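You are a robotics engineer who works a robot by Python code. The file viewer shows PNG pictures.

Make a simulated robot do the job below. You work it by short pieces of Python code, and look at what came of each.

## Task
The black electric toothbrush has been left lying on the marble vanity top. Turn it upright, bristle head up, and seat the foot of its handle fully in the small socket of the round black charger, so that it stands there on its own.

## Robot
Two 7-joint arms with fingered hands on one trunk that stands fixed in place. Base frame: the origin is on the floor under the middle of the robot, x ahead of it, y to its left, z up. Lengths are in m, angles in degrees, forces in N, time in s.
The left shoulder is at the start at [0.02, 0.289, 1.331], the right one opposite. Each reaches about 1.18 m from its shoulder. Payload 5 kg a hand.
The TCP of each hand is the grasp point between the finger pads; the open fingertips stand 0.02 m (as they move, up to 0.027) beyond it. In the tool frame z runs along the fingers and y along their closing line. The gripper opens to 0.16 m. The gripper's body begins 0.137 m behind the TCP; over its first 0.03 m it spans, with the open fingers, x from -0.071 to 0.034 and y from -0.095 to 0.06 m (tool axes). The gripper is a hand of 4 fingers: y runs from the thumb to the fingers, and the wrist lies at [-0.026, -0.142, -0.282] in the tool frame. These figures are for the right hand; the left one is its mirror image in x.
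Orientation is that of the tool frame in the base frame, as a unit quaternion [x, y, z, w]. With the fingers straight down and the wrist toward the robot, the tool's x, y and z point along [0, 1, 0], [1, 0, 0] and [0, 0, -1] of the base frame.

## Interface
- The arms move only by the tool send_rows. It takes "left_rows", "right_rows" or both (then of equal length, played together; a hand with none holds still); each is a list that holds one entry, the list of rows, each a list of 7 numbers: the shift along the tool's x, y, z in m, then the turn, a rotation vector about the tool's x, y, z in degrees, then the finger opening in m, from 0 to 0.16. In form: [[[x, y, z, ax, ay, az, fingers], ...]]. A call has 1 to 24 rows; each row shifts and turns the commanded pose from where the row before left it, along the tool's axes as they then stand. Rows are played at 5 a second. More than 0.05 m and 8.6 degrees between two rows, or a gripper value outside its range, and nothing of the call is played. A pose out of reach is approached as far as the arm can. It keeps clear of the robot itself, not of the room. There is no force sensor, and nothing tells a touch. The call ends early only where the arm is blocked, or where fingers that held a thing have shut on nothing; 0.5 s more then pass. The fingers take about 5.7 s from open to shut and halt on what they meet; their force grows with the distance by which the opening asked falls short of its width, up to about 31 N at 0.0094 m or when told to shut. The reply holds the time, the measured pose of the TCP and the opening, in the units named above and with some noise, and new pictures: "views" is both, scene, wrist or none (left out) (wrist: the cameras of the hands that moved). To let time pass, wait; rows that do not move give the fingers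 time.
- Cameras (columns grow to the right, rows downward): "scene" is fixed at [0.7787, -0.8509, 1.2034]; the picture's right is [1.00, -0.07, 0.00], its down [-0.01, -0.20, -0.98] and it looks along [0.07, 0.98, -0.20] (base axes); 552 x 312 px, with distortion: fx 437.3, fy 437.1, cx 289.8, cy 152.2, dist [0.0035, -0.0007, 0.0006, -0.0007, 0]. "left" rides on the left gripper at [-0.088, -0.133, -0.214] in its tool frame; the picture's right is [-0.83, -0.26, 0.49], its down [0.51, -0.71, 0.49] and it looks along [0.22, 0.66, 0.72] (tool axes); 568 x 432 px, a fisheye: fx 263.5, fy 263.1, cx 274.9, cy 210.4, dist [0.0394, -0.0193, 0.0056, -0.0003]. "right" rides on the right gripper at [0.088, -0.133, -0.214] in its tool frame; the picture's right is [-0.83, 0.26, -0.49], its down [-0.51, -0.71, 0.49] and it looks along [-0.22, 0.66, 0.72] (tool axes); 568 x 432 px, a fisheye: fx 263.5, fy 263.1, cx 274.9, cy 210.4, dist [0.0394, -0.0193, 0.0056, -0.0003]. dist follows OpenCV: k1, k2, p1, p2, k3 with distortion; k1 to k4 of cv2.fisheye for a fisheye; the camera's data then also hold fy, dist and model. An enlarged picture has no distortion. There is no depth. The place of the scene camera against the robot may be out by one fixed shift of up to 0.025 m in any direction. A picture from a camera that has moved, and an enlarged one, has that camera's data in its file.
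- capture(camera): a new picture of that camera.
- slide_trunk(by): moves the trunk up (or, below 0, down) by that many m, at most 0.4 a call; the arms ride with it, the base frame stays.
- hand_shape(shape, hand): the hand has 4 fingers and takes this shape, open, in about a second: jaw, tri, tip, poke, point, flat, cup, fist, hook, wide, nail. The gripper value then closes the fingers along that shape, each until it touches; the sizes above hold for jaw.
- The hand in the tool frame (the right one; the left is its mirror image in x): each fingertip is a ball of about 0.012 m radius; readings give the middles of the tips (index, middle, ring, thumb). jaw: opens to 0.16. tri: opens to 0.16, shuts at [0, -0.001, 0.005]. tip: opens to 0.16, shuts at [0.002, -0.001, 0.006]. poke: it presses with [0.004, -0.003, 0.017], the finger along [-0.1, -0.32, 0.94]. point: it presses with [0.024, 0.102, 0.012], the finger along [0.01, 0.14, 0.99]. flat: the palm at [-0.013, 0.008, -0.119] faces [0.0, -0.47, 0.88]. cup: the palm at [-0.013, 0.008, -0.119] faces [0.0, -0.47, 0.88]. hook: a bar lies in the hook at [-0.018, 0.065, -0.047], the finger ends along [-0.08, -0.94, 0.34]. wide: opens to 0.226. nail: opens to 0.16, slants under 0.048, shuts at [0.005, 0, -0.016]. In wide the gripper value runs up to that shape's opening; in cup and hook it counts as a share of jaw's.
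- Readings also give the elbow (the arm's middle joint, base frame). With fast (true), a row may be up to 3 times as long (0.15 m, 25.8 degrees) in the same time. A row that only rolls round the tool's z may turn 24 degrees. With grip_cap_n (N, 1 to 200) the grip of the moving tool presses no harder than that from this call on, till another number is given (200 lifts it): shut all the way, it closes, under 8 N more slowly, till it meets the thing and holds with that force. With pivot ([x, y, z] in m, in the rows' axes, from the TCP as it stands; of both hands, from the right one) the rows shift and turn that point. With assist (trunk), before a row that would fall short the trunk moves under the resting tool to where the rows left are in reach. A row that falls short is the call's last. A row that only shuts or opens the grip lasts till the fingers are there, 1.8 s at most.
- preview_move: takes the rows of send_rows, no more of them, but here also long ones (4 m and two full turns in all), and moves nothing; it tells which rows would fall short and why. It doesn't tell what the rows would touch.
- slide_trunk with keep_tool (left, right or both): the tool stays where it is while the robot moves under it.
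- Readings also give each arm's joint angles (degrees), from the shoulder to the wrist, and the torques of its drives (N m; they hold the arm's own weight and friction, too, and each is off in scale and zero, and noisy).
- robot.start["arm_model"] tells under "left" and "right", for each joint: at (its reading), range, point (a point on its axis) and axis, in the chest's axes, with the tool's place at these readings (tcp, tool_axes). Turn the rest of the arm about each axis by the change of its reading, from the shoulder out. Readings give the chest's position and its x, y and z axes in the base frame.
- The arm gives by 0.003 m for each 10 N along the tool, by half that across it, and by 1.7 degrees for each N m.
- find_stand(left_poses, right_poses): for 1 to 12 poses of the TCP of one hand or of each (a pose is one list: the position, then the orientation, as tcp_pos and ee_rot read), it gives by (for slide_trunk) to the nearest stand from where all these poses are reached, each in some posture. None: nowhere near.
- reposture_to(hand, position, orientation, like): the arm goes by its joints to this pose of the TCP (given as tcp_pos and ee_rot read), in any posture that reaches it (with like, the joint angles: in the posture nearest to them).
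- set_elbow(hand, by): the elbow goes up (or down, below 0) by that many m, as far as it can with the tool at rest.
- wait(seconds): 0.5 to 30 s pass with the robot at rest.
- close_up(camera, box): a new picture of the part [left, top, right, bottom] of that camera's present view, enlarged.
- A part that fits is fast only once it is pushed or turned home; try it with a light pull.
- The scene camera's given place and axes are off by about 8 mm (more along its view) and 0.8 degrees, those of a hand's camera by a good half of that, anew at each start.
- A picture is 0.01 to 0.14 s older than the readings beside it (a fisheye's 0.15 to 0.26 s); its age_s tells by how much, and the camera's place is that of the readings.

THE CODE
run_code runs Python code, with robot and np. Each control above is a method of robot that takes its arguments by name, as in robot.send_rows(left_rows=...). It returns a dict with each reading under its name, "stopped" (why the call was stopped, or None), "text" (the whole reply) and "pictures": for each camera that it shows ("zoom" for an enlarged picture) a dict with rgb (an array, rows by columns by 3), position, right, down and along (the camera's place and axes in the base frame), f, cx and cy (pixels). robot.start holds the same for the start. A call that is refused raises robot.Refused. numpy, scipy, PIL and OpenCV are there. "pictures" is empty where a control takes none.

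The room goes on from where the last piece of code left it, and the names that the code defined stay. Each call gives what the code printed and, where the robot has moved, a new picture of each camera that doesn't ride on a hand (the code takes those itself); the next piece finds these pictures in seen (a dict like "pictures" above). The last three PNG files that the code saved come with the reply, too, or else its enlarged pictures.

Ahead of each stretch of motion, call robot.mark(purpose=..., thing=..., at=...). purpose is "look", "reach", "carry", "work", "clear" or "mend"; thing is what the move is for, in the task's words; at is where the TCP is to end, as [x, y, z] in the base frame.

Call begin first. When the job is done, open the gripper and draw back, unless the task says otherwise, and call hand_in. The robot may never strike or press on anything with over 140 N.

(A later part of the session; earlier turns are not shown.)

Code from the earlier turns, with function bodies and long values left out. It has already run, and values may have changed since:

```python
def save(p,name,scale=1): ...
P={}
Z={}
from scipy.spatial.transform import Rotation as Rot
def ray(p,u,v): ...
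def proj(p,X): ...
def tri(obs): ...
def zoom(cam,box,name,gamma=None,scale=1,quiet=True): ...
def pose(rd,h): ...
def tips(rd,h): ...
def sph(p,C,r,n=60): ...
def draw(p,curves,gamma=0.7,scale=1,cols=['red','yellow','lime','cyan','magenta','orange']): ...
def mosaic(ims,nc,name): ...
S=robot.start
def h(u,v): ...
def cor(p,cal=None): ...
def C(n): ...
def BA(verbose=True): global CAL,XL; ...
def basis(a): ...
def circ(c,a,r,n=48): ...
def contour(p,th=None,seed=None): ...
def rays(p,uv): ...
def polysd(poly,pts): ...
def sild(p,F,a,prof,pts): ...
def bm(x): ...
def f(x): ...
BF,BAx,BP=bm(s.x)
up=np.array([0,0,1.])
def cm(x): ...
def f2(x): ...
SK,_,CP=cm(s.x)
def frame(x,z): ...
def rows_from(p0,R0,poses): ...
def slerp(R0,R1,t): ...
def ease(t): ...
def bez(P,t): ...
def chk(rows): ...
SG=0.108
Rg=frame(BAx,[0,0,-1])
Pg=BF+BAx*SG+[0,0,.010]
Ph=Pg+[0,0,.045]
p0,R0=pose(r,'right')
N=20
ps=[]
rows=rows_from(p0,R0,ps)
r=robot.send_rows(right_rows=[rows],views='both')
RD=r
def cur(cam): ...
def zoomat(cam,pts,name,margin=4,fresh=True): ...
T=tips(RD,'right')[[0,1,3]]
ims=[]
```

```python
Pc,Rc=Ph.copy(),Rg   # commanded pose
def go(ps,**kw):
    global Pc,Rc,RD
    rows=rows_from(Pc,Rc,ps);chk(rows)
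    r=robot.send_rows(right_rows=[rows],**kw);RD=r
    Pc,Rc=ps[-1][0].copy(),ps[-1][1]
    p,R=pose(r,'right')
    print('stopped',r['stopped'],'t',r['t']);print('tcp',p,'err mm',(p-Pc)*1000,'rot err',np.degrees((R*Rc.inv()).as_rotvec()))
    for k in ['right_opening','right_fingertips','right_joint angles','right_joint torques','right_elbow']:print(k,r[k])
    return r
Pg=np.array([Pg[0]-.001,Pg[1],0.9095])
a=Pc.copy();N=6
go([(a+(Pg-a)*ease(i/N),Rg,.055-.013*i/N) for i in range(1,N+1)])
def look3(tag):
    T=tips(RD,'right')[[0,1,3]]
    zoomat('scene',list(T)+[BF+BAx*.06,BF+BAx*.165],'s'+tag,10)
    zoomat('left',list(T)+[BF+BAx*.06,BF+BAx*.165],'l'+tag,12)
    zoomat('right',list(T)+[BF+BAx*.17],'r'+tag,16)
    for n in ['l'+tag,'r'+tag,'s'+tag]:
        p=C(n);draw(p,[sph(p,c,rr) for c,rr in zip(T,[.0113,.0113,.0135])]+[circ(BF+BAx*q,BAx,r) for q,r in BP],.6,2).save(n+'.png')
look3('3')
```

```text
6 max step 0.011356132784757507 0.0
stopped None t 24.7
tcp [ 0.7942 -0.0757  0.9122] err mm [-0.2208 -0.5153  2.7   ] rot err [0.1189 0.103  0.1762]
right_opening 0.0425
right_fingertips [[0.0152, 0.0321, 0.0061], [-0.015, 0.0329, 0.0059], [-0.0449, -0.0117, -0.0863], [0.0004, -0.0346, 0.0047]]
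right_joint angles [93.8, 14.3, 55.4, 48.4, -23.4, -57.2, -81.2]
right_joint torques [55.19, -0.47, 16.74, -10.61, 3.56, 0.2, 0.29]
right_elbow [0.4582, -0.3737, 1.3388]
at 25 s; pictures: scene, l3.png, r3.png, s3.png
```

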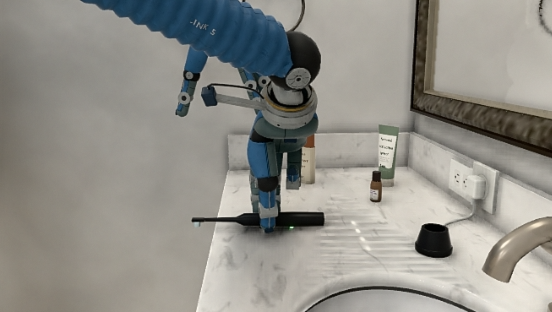

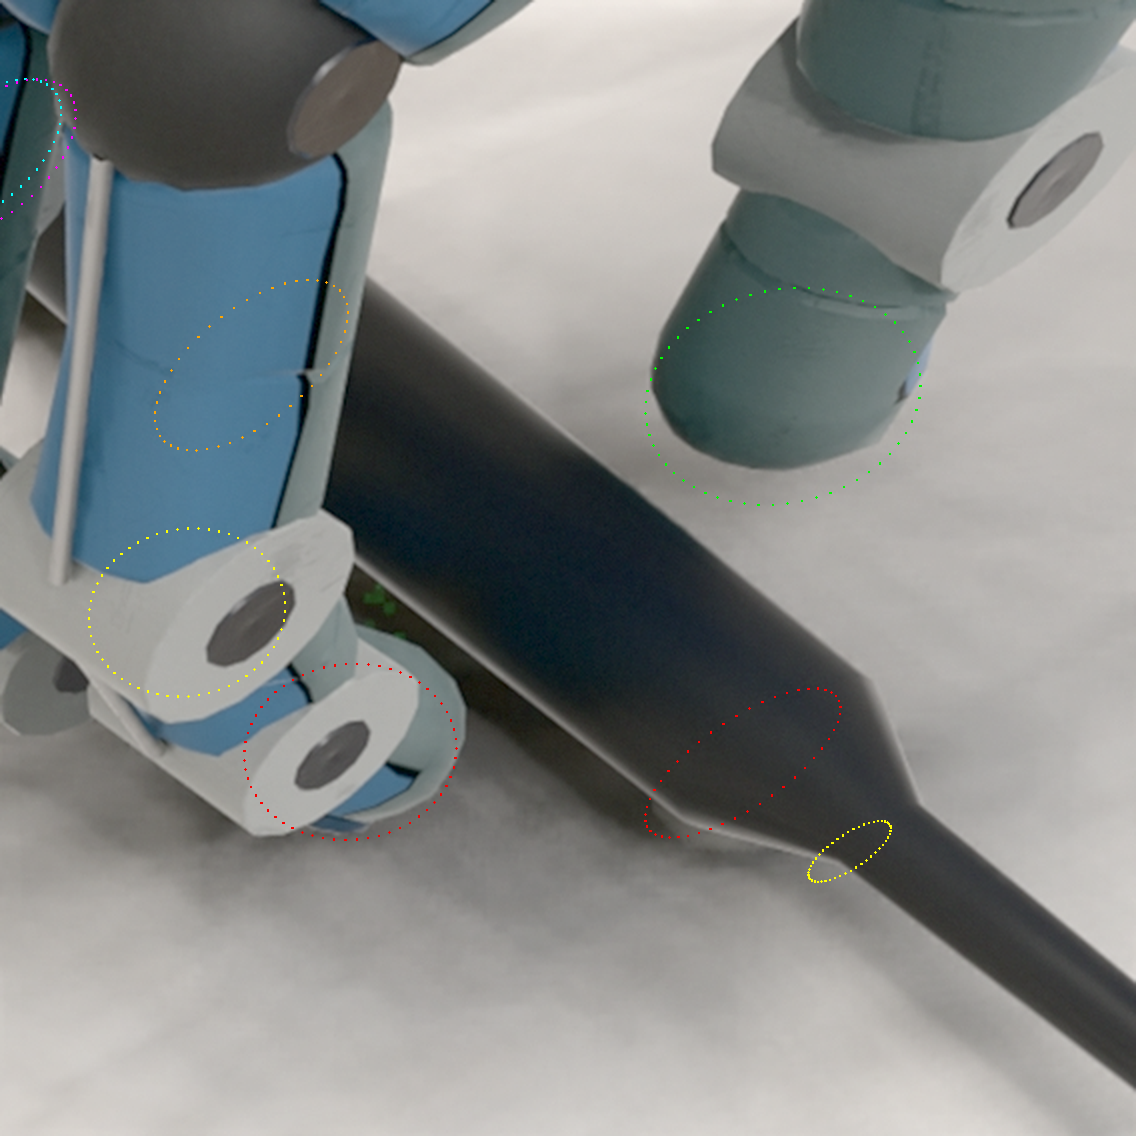

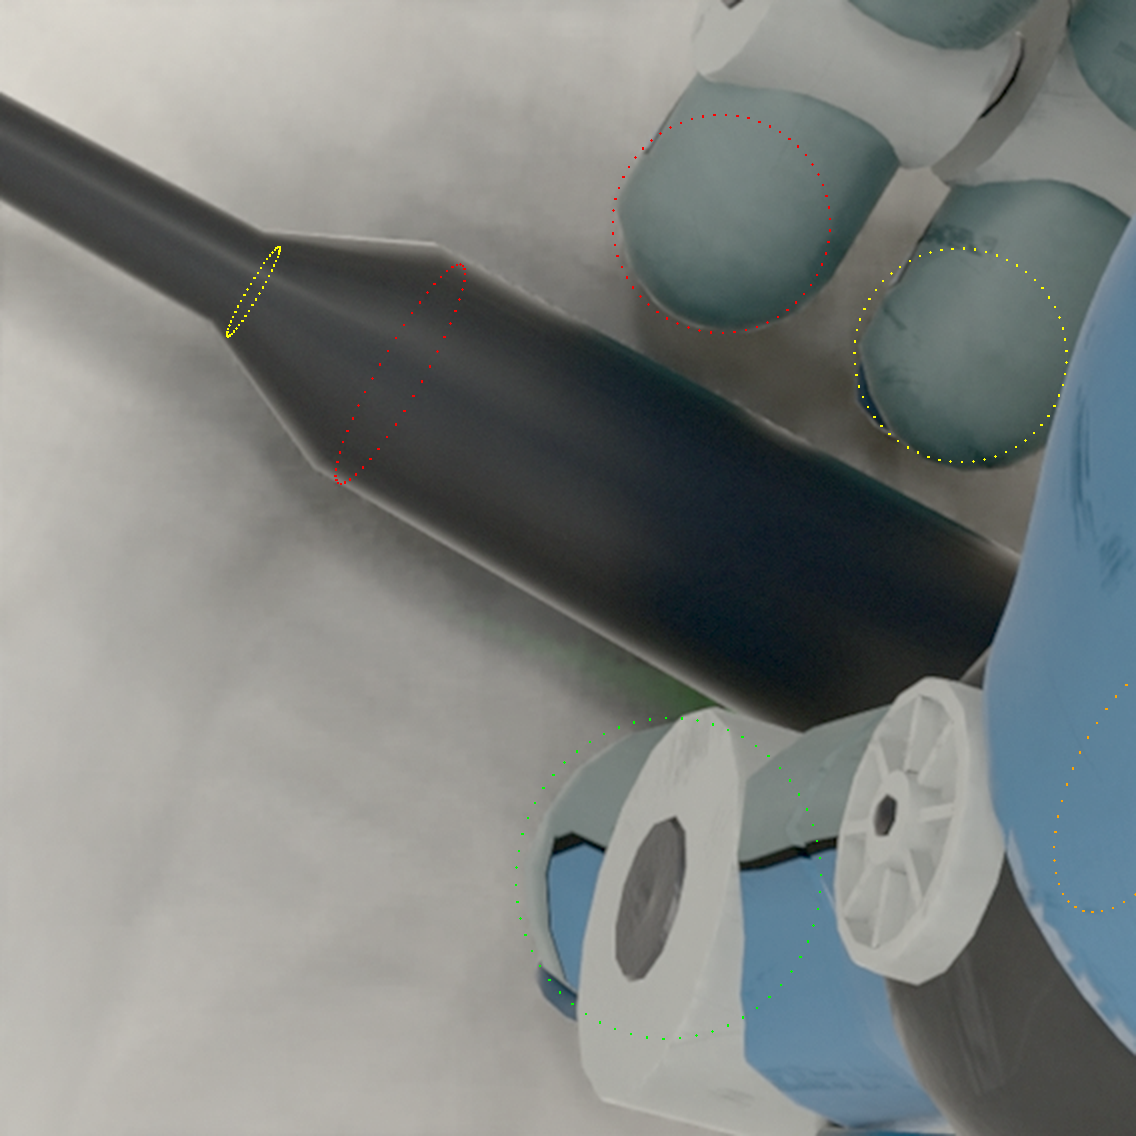

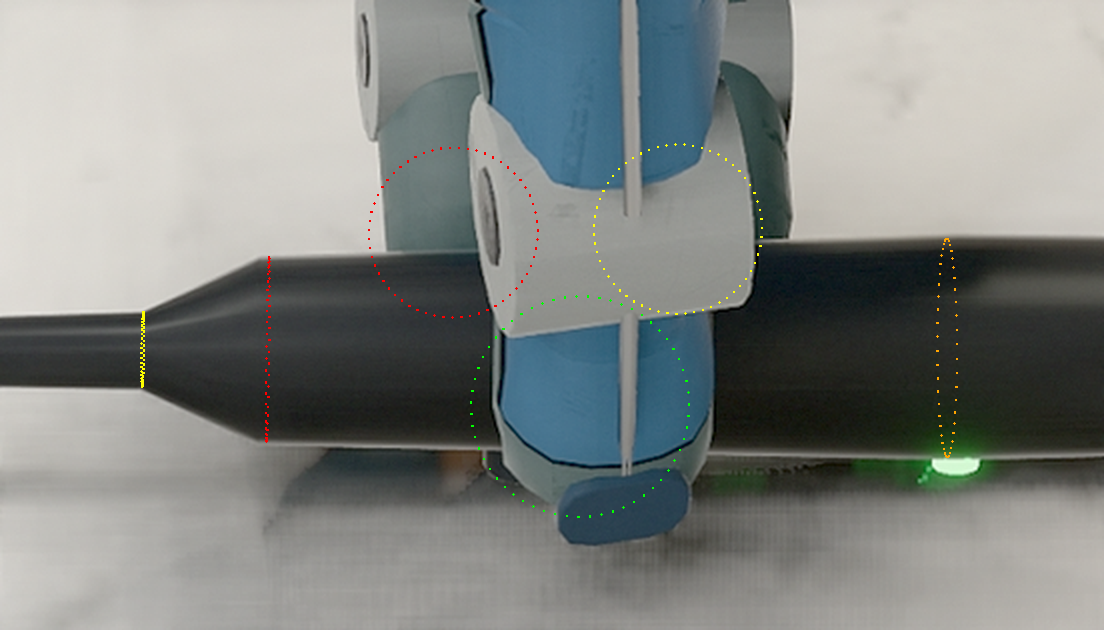

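```python
import time
def tcp_from_cam(p):
    M=np.stack([p['right'],p['down'],p['along']],1)
    R=Rot.from_matrix(M@MC.T);return p['position']-R.apply(TC),R
pp,RR=pose(S,'right');q=Z['r_f']
MC=RR.inv().as_matrix()@np.stack([q['right'],q['down'],q['along']],1);TC=RR.inv().apply(q['position']-pp);print(TC)
for n in ['r2','r3']:print(tcp_from_cam(Z[n])[0])
ims=[]
for i in range(3):
    a=zoom('scene',[245,205,337,257],'tmp',None,None);b=zoomat('right',[BF+BAx*.22,BF+BAx*.25,BF+BAx*.24-up*.012],'tmp2',10)
    ims+=[draw(a,[]),draw(b,[],scale=.55)];print(tcp_from_cam(b)[0]);time.sleep(.3)
mosaic(ims,2,'m1.png')
```

```text
[ 0.0886 -0.1326 -0.2132]
[ 0.7972 -0.0764  0.9563]
[ 0.7944 -0.0763  0.9126]
[ 0.7944 -0.0763  0.9126]
[ 0.7944 -0.0763  0.9126]
[ 0.7944 -0.0763  0.9126]
at 25 s; pictures: m1.png
```

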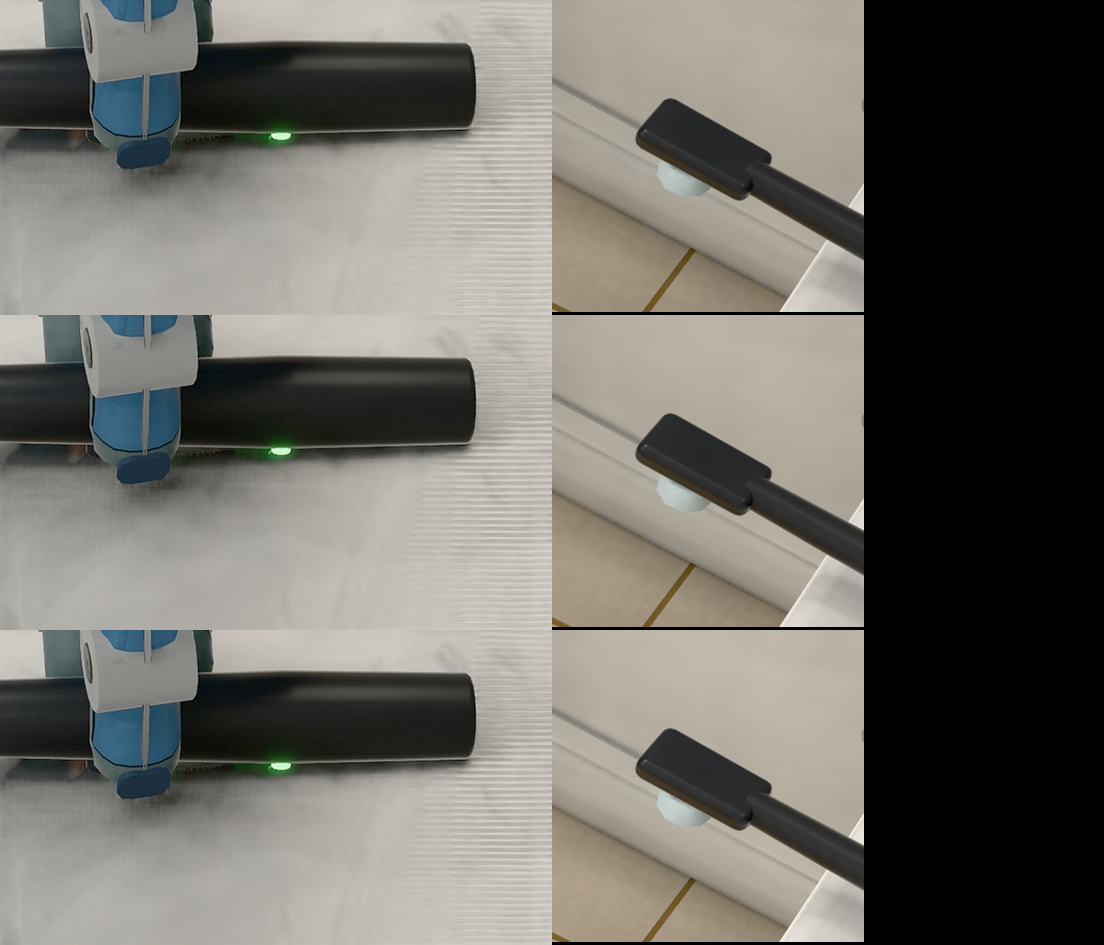

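```python
a=Pc.copy();b=a+[0,.0005,-.003]
go([((a+b)/2,Rg,.037),(b,Rg,.032),(b,Rg,0),(b,Rg,0)],grip_cap_n=18)
look3('4');print(tcp_from_cam(Z['r4'])[0])
```

```text
4 max step 0.001520690632574611 0.0
stopped None t 27.2
tcp [ 0.7954 -0.0756  0.9091] err mm [ 0.9792 -0.9153  2.6   ] rot err [0.1188 0.2176 0.1762]
right_opening 0.0203
right_fingertips [[0.0151, 0.022, 0.0056], [-0.0146, 0.0232, 0.0063], [-0.0455, -0.0095, -0.1005], [0.0002, -0.024, 0.0045]]
right_joint angles [93.4, 14.1, 55.4, 48.0, -23.3, -57.3, -81.5]
right_joint torques [53.77, 1.19, 17.27, -10.01, 3.16, 0.1, 0.33]
right_elbow [0.4611, -0.3721, 1.3376]
[ 0.7948 -0.0756  0.9092]
at 27 s; pictures: scene, l4.png, r4.png, s4.png
```

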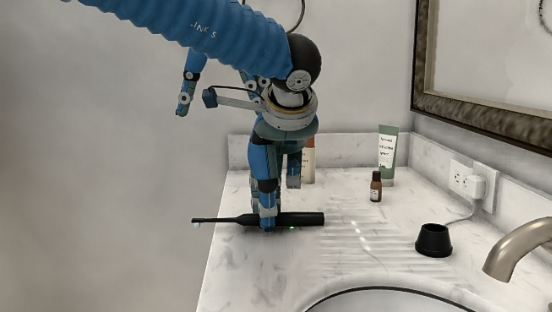

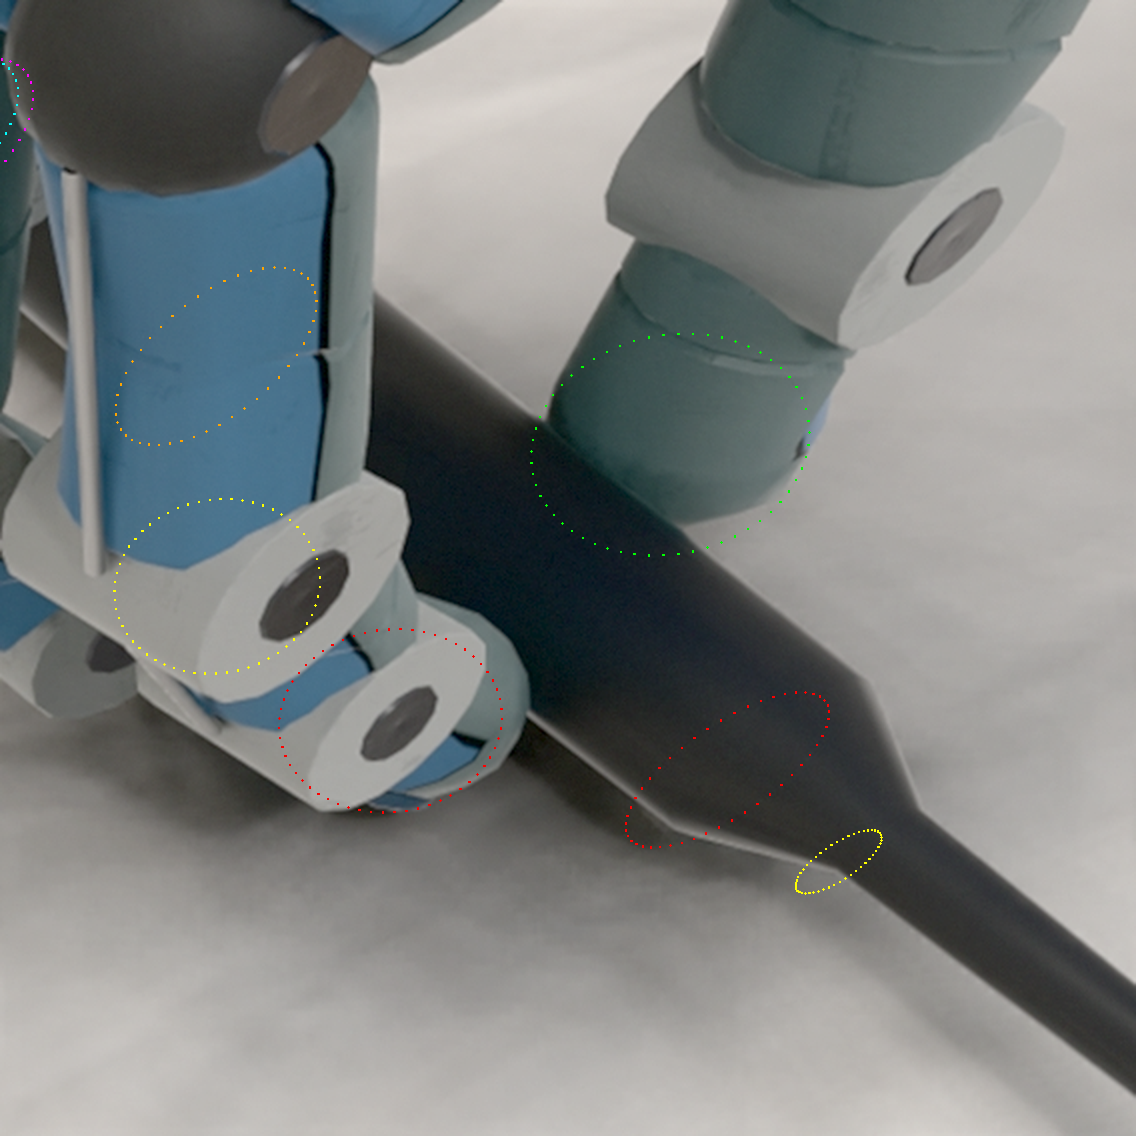

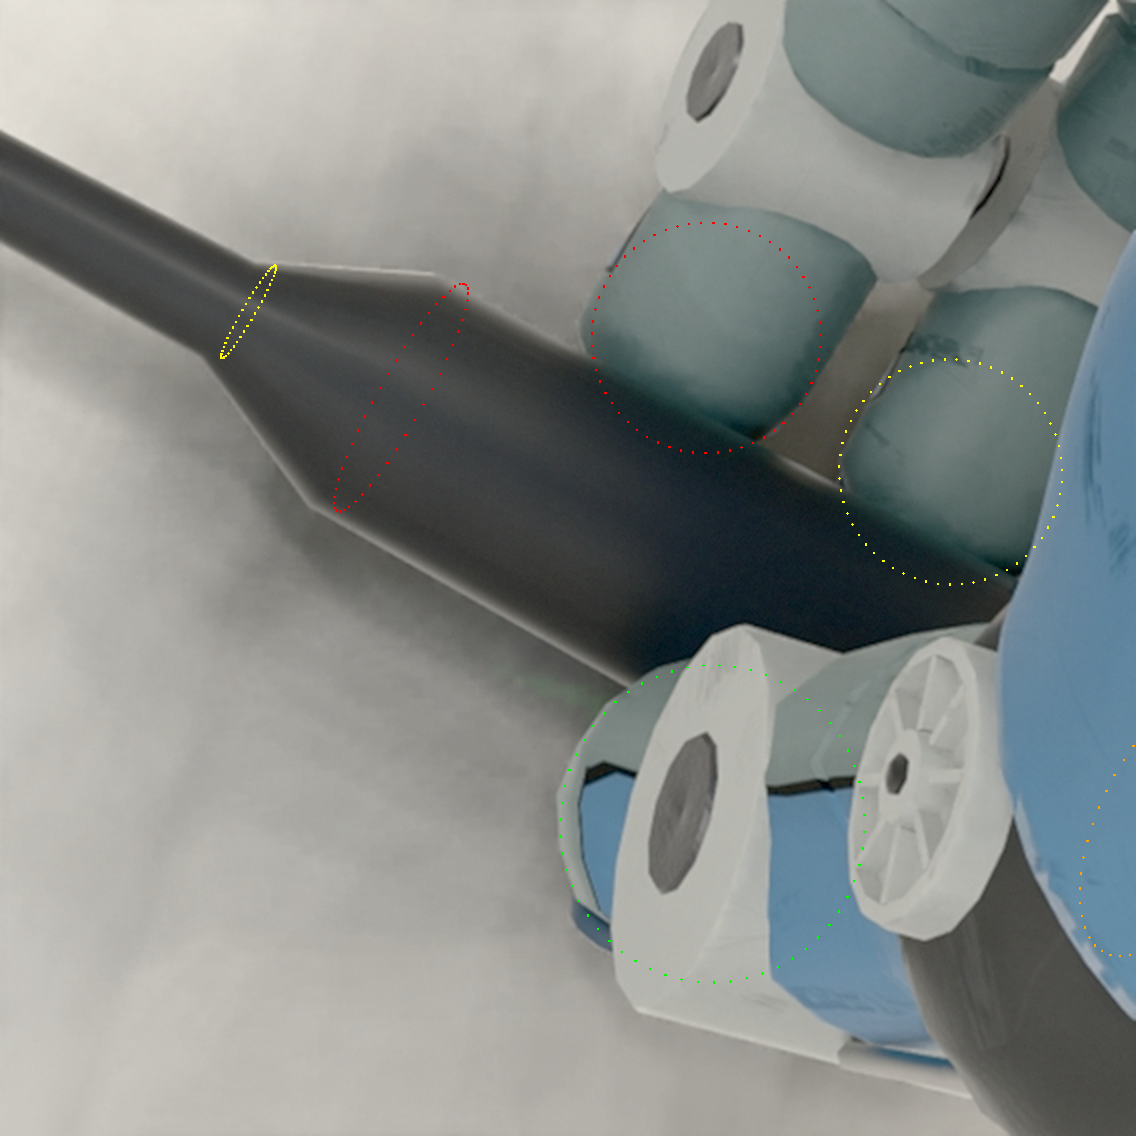

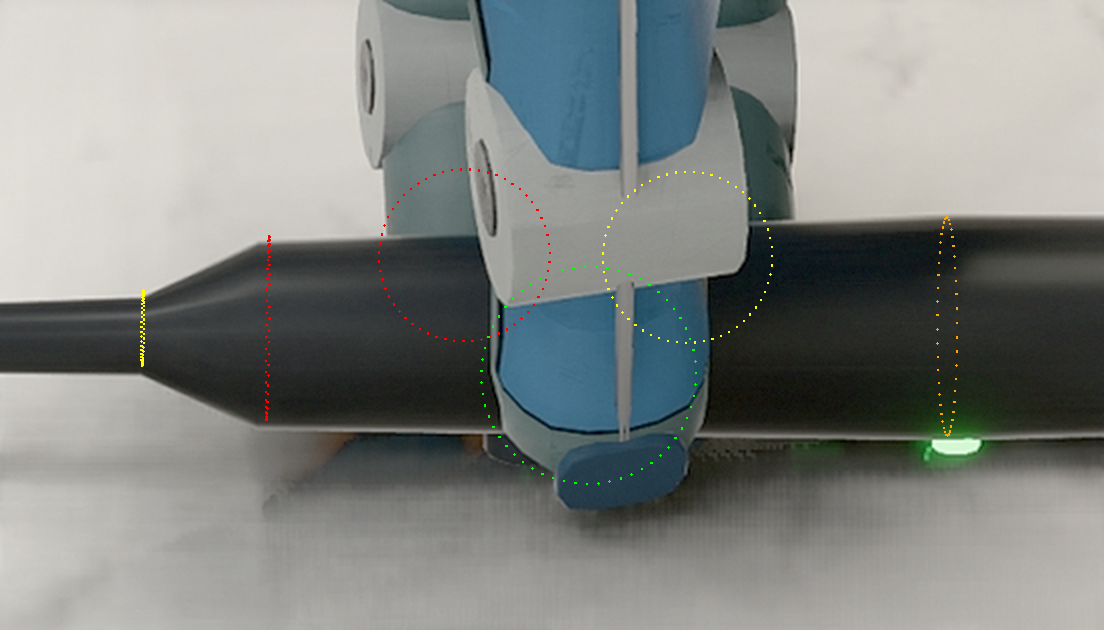

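```python
psi=np.radians(33)
Rf=frame([0,0,1],[np.cos(psi),np.sin(psi),0])
pm,Rm=pose(RD,'right')
FT=Rm.inv().apply(BF+[-.003,0,0]-pm);print('foot in tool',FT,'turn',np.degrees((Rg.inv()*Rf).magnitude()))
Phov=SK+[-.003,0,.022]-Rf.apply(FT);print(Phov)
Pc=pm.copy();a=Pc.copy()
N=34;path=[]
for i in range(1,N+1):
    t=i/N
    u=np.clip((t-.1)/.86,0,1)
    path.append((bez([a,a+[0,0,.13],a+[.06,-.02,.2],Phov+[-.03,.012,.05],Phov],.5*ease(t)+.5*np.sin(t*np.pi/2)**1.3),slerp(Rg,Rf,.7*ease(u)+.3*u),0))
box=np.array([[x,y,z] for x in(-.08,.04) for y in(-.1,.07) for z in(-.206,-.05)])
for p,R,g in path[::2]+path[-1:]:
    B=p+R.apply(box)
    print(p,'foot',p+R.apply(FT),'wrist',p+R.apply([-.026,-.142,-.282]),'cam',p+R.apply(TC),'box',B[:,0].max().round(3),B[:,2].min().round(3))
rows=rows_from(Pc,Rc,path);chk(rows)
print(robot.preview_move(right_rows=[rows_from(Pc,Rc,path[1::2])])['text'])
```

```text
foot in tool [-0.1052  0.0001  0.0071] turn 156.63974194667688
[ 1.0602 -0.2032  1.0541]
[ 0.7954 -0.0756  0.9145] foot [ 0.9005 -0.0752  0.9046] wrist [ 0.8292 -0.2175  1.1957] cam [ 0.7129 -0.2084  1.1299] box 0.881 0.962
[ 0.7963 -0.0759  0.9338] foot [ 0.9013 -0.0755  0.9239] wrist [ 0.8301 -0.2178  1.215 ] cam [ 0.7137 -0.2087  1.1492] box 0.882 0.982
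[ 0.7994 -0.0771  0.9587] foot [ 0.9042 -0.0808  0.9474] wrist [ 0.8303 -0.232   1.2333] cam [ 0.7136 -0.2152  1.1695] box 0.89 1.001
[ 0.8063 -0.0798  0.9859] foot [ 0.9102 -0.0912  0.9715] wrist [ 0.8296 -0.2589  1.2461] cam [ 0.7135 -0.2273  1.1872] box 0.906 1.018
[ 0.8182 -0.0849  1.0126] foot [ 0.9197 -0.106   0.9931] wrist [ 0.8279 -0.2931  1.2512] cam [ 0.7147 -0.2426  1.2004] box 0.926 1.029
[ 0.8359 -0.0928  1.0369] foot [ 0.9329 -0.1243  1.01  ] wrist [ 0.8242 -0.3305  1.246 ] cam [ 0.7174 -0.2592  1.2077] box 0.949 1.035
[ 0.8594 -0.1038  1.0571] foot [ 0.9494 -0.1449  1.0206] wrist [ 0.8177 -0.366   1.2299] cam [ 0.7221 -0.2745  1.2083] box 0.971 1.034
[ 0.8878 -0.1174  1.0723] foot [ 0.9682 -0.1659  1.0243] wrist [ 0.8083 -0.3943  1.2042] cam [ 0.7289 -0.2863  1.203 ] box 0.993 1.027
[ 0.9192 -0.1328  1.082 ] foot [ 0.9881 -0.1852  1.0217] wrist [ 0.7968 -0.4109  1.1717] cam [ 0.7377 -0.2926  1.1934] box 1.018 1.017
[ 0.9513 -0.1489  1.0865] foot [ 1.0075 -0.2009  1.0139] wrist [ 0.7842 -0.4134  1.1367] cam [ 0.7482 -0.2924  1.1815] box 1.039 1.005
[ 0.9816 -0.1643  1.0864] foot [ 1.0251 -0.2117  1.0028] wrist [ 0.7723 -0.4015  1.1034] cam [ 0.7598 -0.2857  1.1696] box 1.055 0.993
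[ 1.0079 -0.1776  1.0827] foot [ 1.0398 -0.217   0.9902] wrist [ 0.7622 -0.3775  1.0751] cam [ 0.7717 -0.2737  1.1593] box 1.064 0.984
[ 1.0287 -0.1881  1.0766] foot [ 1.051  -0.2173  0.9777] wrist [ 0.7547 -0.3455  1.0538] cam [ 0.7831 -0.2583  1.1515] box 1.068 0.978
[ 1.0435 -0.1955  1.0696] foot [ 1.0586 -0.2138  0.9668] wrist [ 0.7499 -0.3107  1.0398] cam [ 0.7929 -0.242   1.1465] box 1.067 0.974
[ 1.0528 -0.2     1.0628] foot [ 1.063  -0.2083  0.9581] wrist [ 0.7473 -0.278   1.0323] cam [ 0.8007 -0.2267  1.1439] box 1.063 0.973
[ 1.0578 -0.2022  1.0574] foot [ 1.0651 -0.2027  0.9522] wrist [ 0.7462 -0.2518  1.0292] cam [ 0.8061 -0.2146  1.1432] box 1.059 0.974
[ 1.0599 -0.2031  1.0545] foot [ 1.0659 -0.1993  0.9492] wrist [ 0.7461 -0.2376  1.0285] cam [ 0.8089 -0.208   1.1431] box 1.056 0.974
[ 1.0602 -0.2032  1.0541] foot [ 1.0662 -0.1994  0.9488] wrist [ 0.7463 -0.2377  1.0281] cam [ 0.8092 -0.2081  1.1427] box 1.056 0.974
34 max step 0.01828805196320015 7.223742837224347
every row is in reach
right fingertips at the last pose, as now bent (base frame): [[1.076, -0.217, 1.069], [1.077, -0.218, 1.039], [0.97, -0.25, 1.009], [1.05, -0.18, 1.054]]
at 27 s; pictures: scene
```

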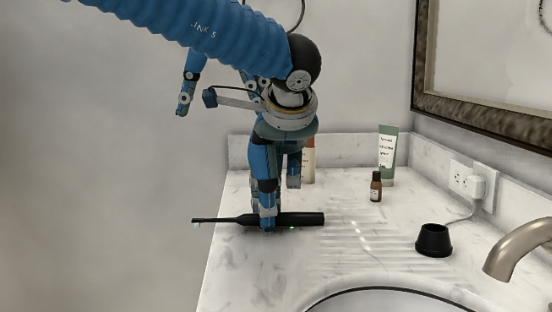

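```python
robot.mark(purpose='carry',thing='black electric toothbrush',at=[float(v) for v in Phov-[0,0,.05]])
before=zoom('right',[120,170,330,330],'rb',None,None)
go(path[:10])
after=zoom('right',[120,170,330,330],'ra',None,None)
pm,Rm=pose(RD,'right')
zoomat('scene',[pm+Rm.apply(FT),pm+Rm.apply(FT+[.25,0,0])],'s5',12)
zoomat('left',[pm+Rm.apply(FT),pm+Rm.apply(FT+[.25,0,0])],'l5',12)
mosaic([draw(before,[]),draw(after,[]),draw(Z['s5'],[]),draw(Z['l5'],[])],2,'m1.png')
```

```text
10 max step 0.015379996325803764 5.319520292022124
stopped None t 30.6
tcp [ 0.8256 -0.0877  1.0239] err mm [-0.7221  0.7916 -1.2898] rot err [ 0.2177 -0.1926  0.0258]
right_opening 0.0203
right_fingertips [[0.0149, 0.0205, 0.0057], [-0.0146, 0.0232, 0.0063], [-0.0455, -0.0074, -0.1035], [0.0001, -0.0239, 0.0049]]
right_joint angles [96.1, 24.9, 62.9, 53.8, -13.9, -52.9, -72.6]
right_joint torques [56.9, 2.18, 20.54, -8.78, 4.45, 0.5, 0.32]
right_elbow [0.4388, -0.4485, 1.3599]
at 31 s; pictures: scene, m1.png
```

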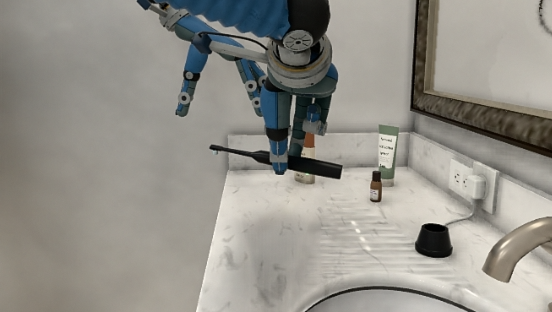

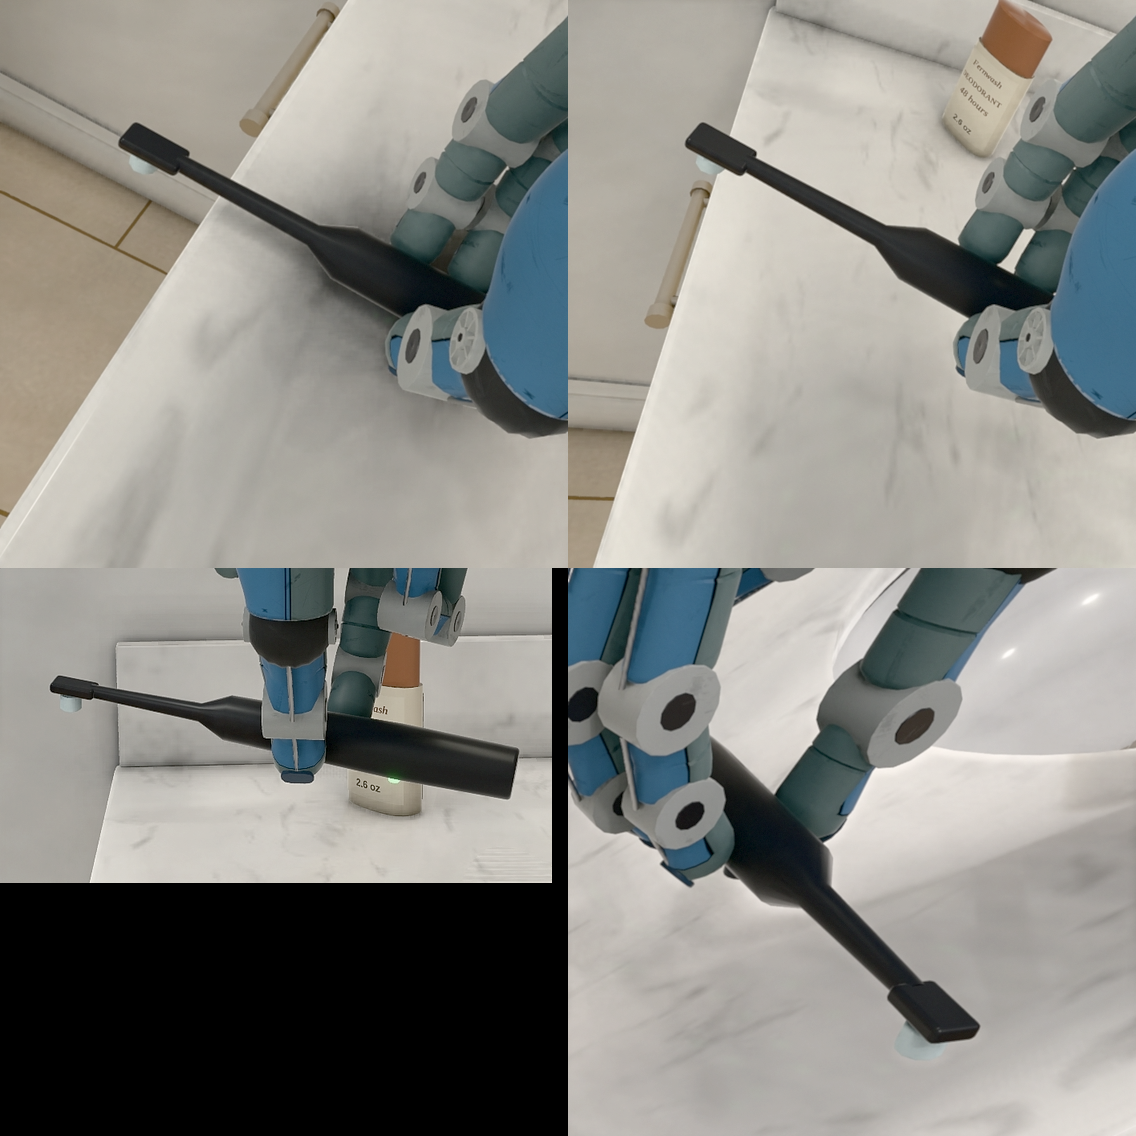

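```python
go(path[10:])
after=zoom('right',[120,170,330,330],'ra',None,None)
pm,Rm=pose(RD,'right')
zoomat('scene',[SK-up*.04,pm+Rm.apply(FT+[.25,0,0])],'s6',8)
zoomat('left',[SK-up*.04,pm+Rm.apply(FT+[.2,0,0])],'l6',8)
mosaic([draw(after,[]),draw(Z['l6'],[]),draw(Z['s6'],[]),draw(P['left'],[])],2,'m1.png')
```

```text
24 max step 0.01828805196320015 7.223742837224347
stopped stopped in row 7 (right hand): the held thing left the tool; the commanded pose is now the measured one t 33.7
tcp [ 0.9021 -0.1267  1.0774] err mm [-158.056    76.5178   23.3226] rot err [-62.4029 -18.7673  64.6035]
right_opening 0.0
right_fingertips [[0.0146, 0.0115, 0.0071], [-0.0167, 0.0104, 0.0073], [-0.0453, -0.0112, -0.0857], [0.0005, -0.0122, 0.0053]]
right_joint angles [100.4, 27.1, 39.8, 56.4, 48.8, -44.8, -90.1]
right_joint torques [56.13, 0.23, 18.52, -13.04, 3.76, -3.11, 0.26]
right_elbow [0.4275, -0.4743, 1.3813]
at 34 s; pictures: scene, m1.png
```

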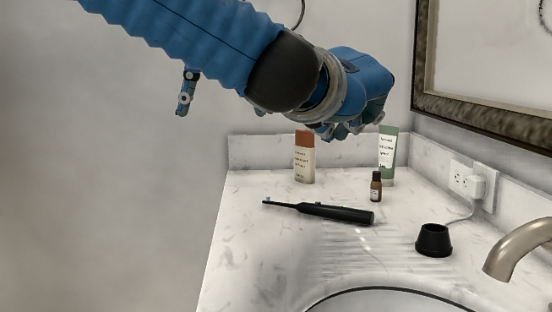

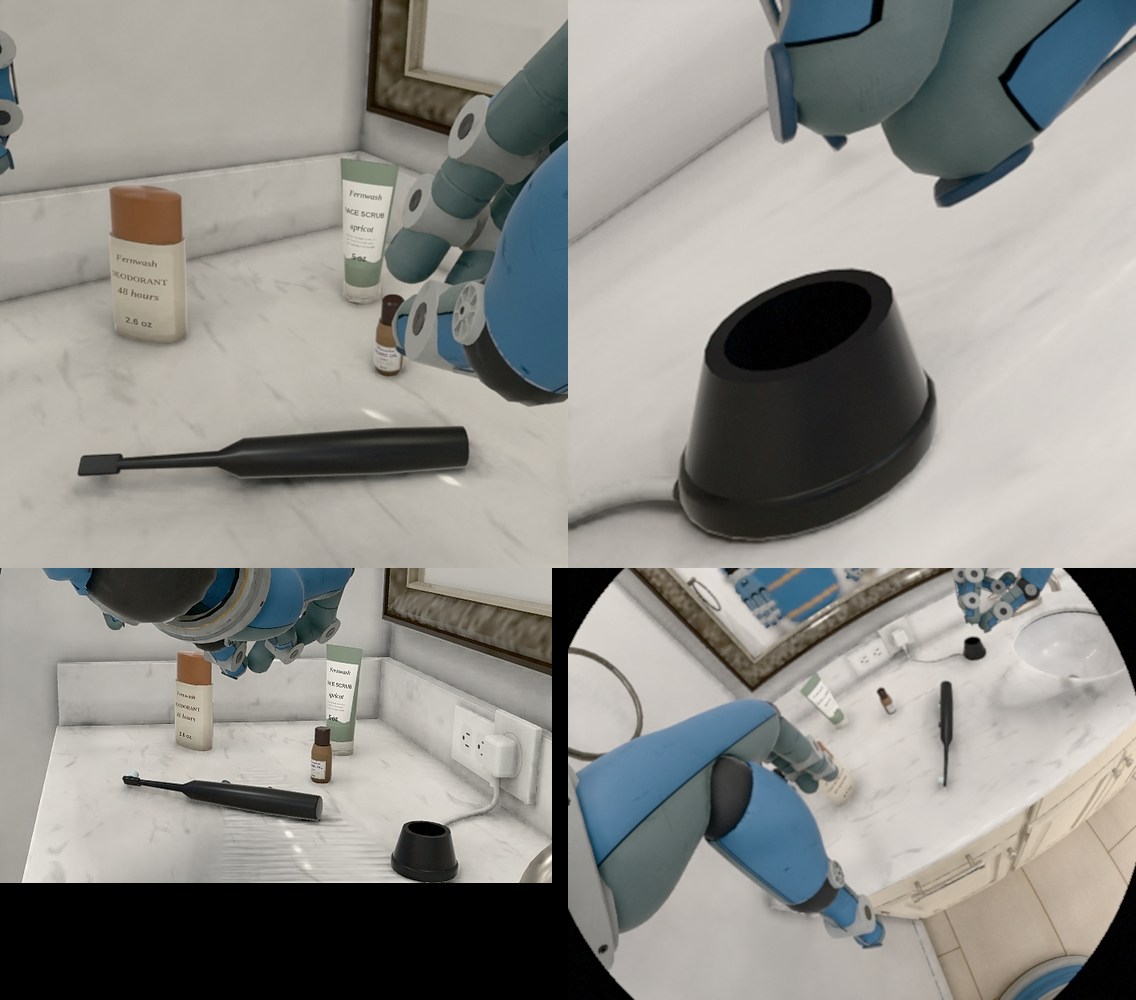

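```python
for c in ['scene','left','right']: cur(c)
zoom('scene',[255,180,385,240],'s7',0.6,2)
zoom('left',[340,105,420,225],'l7',0.6,2)
zoom('right',[140,240,310,340],'r7',0.6,2)
```

```text
at 36 s; pictures: s7.png, l7.png, r7.png
```

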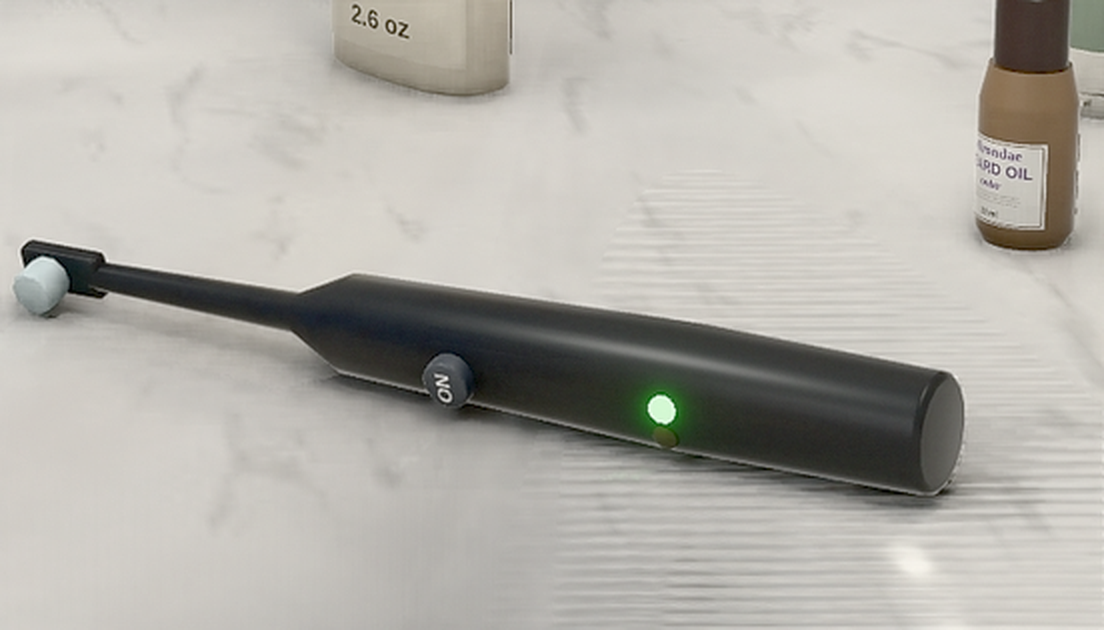

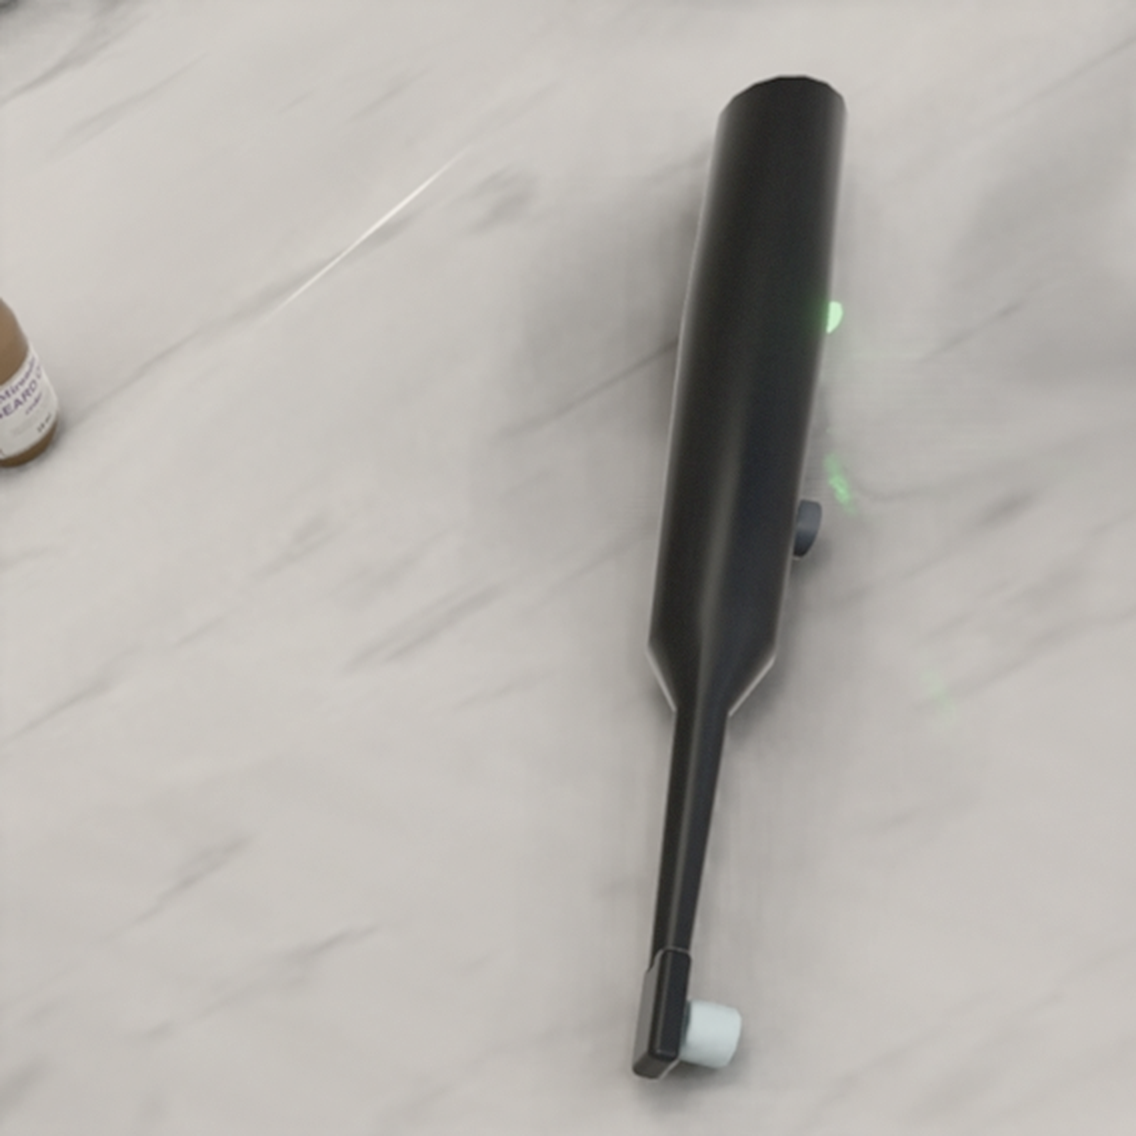

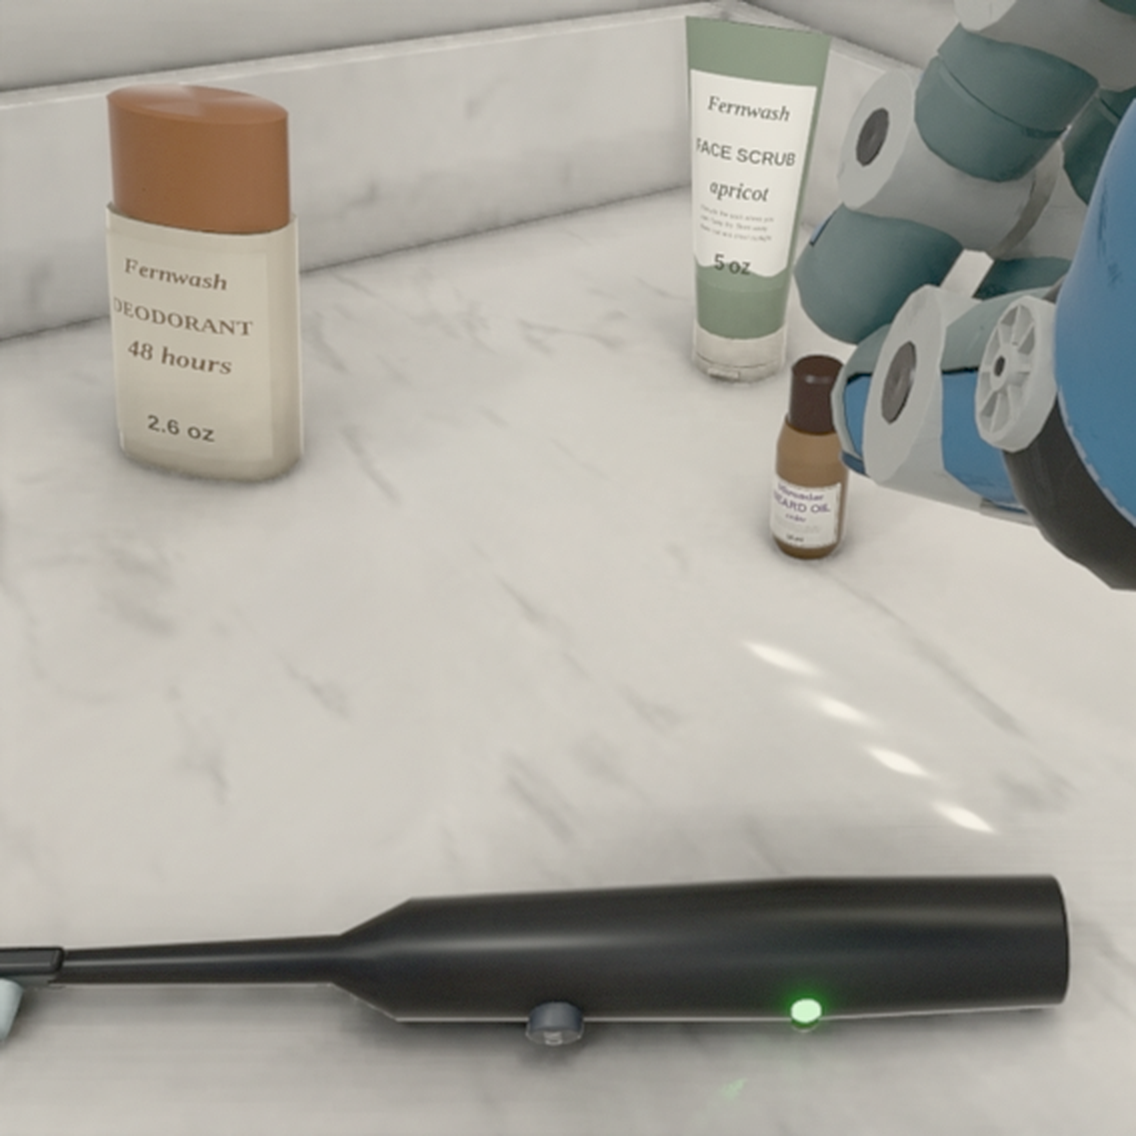

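```python
RD5={'right_tcp_pos':[0.8256,-0.0877,1.0239],'right_ee_rot':path[9][1].as_quat(),'right_fingertips':[[0.0149,0.0205,0.0057],[-0.0146,0.0232,0.0063],[-0.0455,-0.0074,-0.1035],[0.0001,-0.0239,0.0049]]}
def nudge(p,X,uv):
    # turn camera so that X falls on uv
    o,d=ray(p,*uv);e=X-o;e/=np.linalg.norm(e);R=Rot.from_rotvec(np.cross(d,e));q=dict(p)
    for k in['right','down','along']:q[k]=R.apply(p[k])
    return q
p5,R5=pose(RD5,'right');T5=tips(RD5,'right')[[0,1,3]]
F5=p5+R5.apply(FT);A5=R5.apply([1,0,0])
for n in ['l5','s5']:
    p=C(n);draw(p,[sph(p,c,rr) for c,rr in zip(T5,[.012,.012,.0135])]+[circ(F5+A5*q,A5,r) for q,r in BP],.5,2.4).save(n+'.png')
draw(Z['r4'],[],.45,2).save('r4.png')
```

```text
at 36 s; pictures: l5.png, s5.png, r4.png
```

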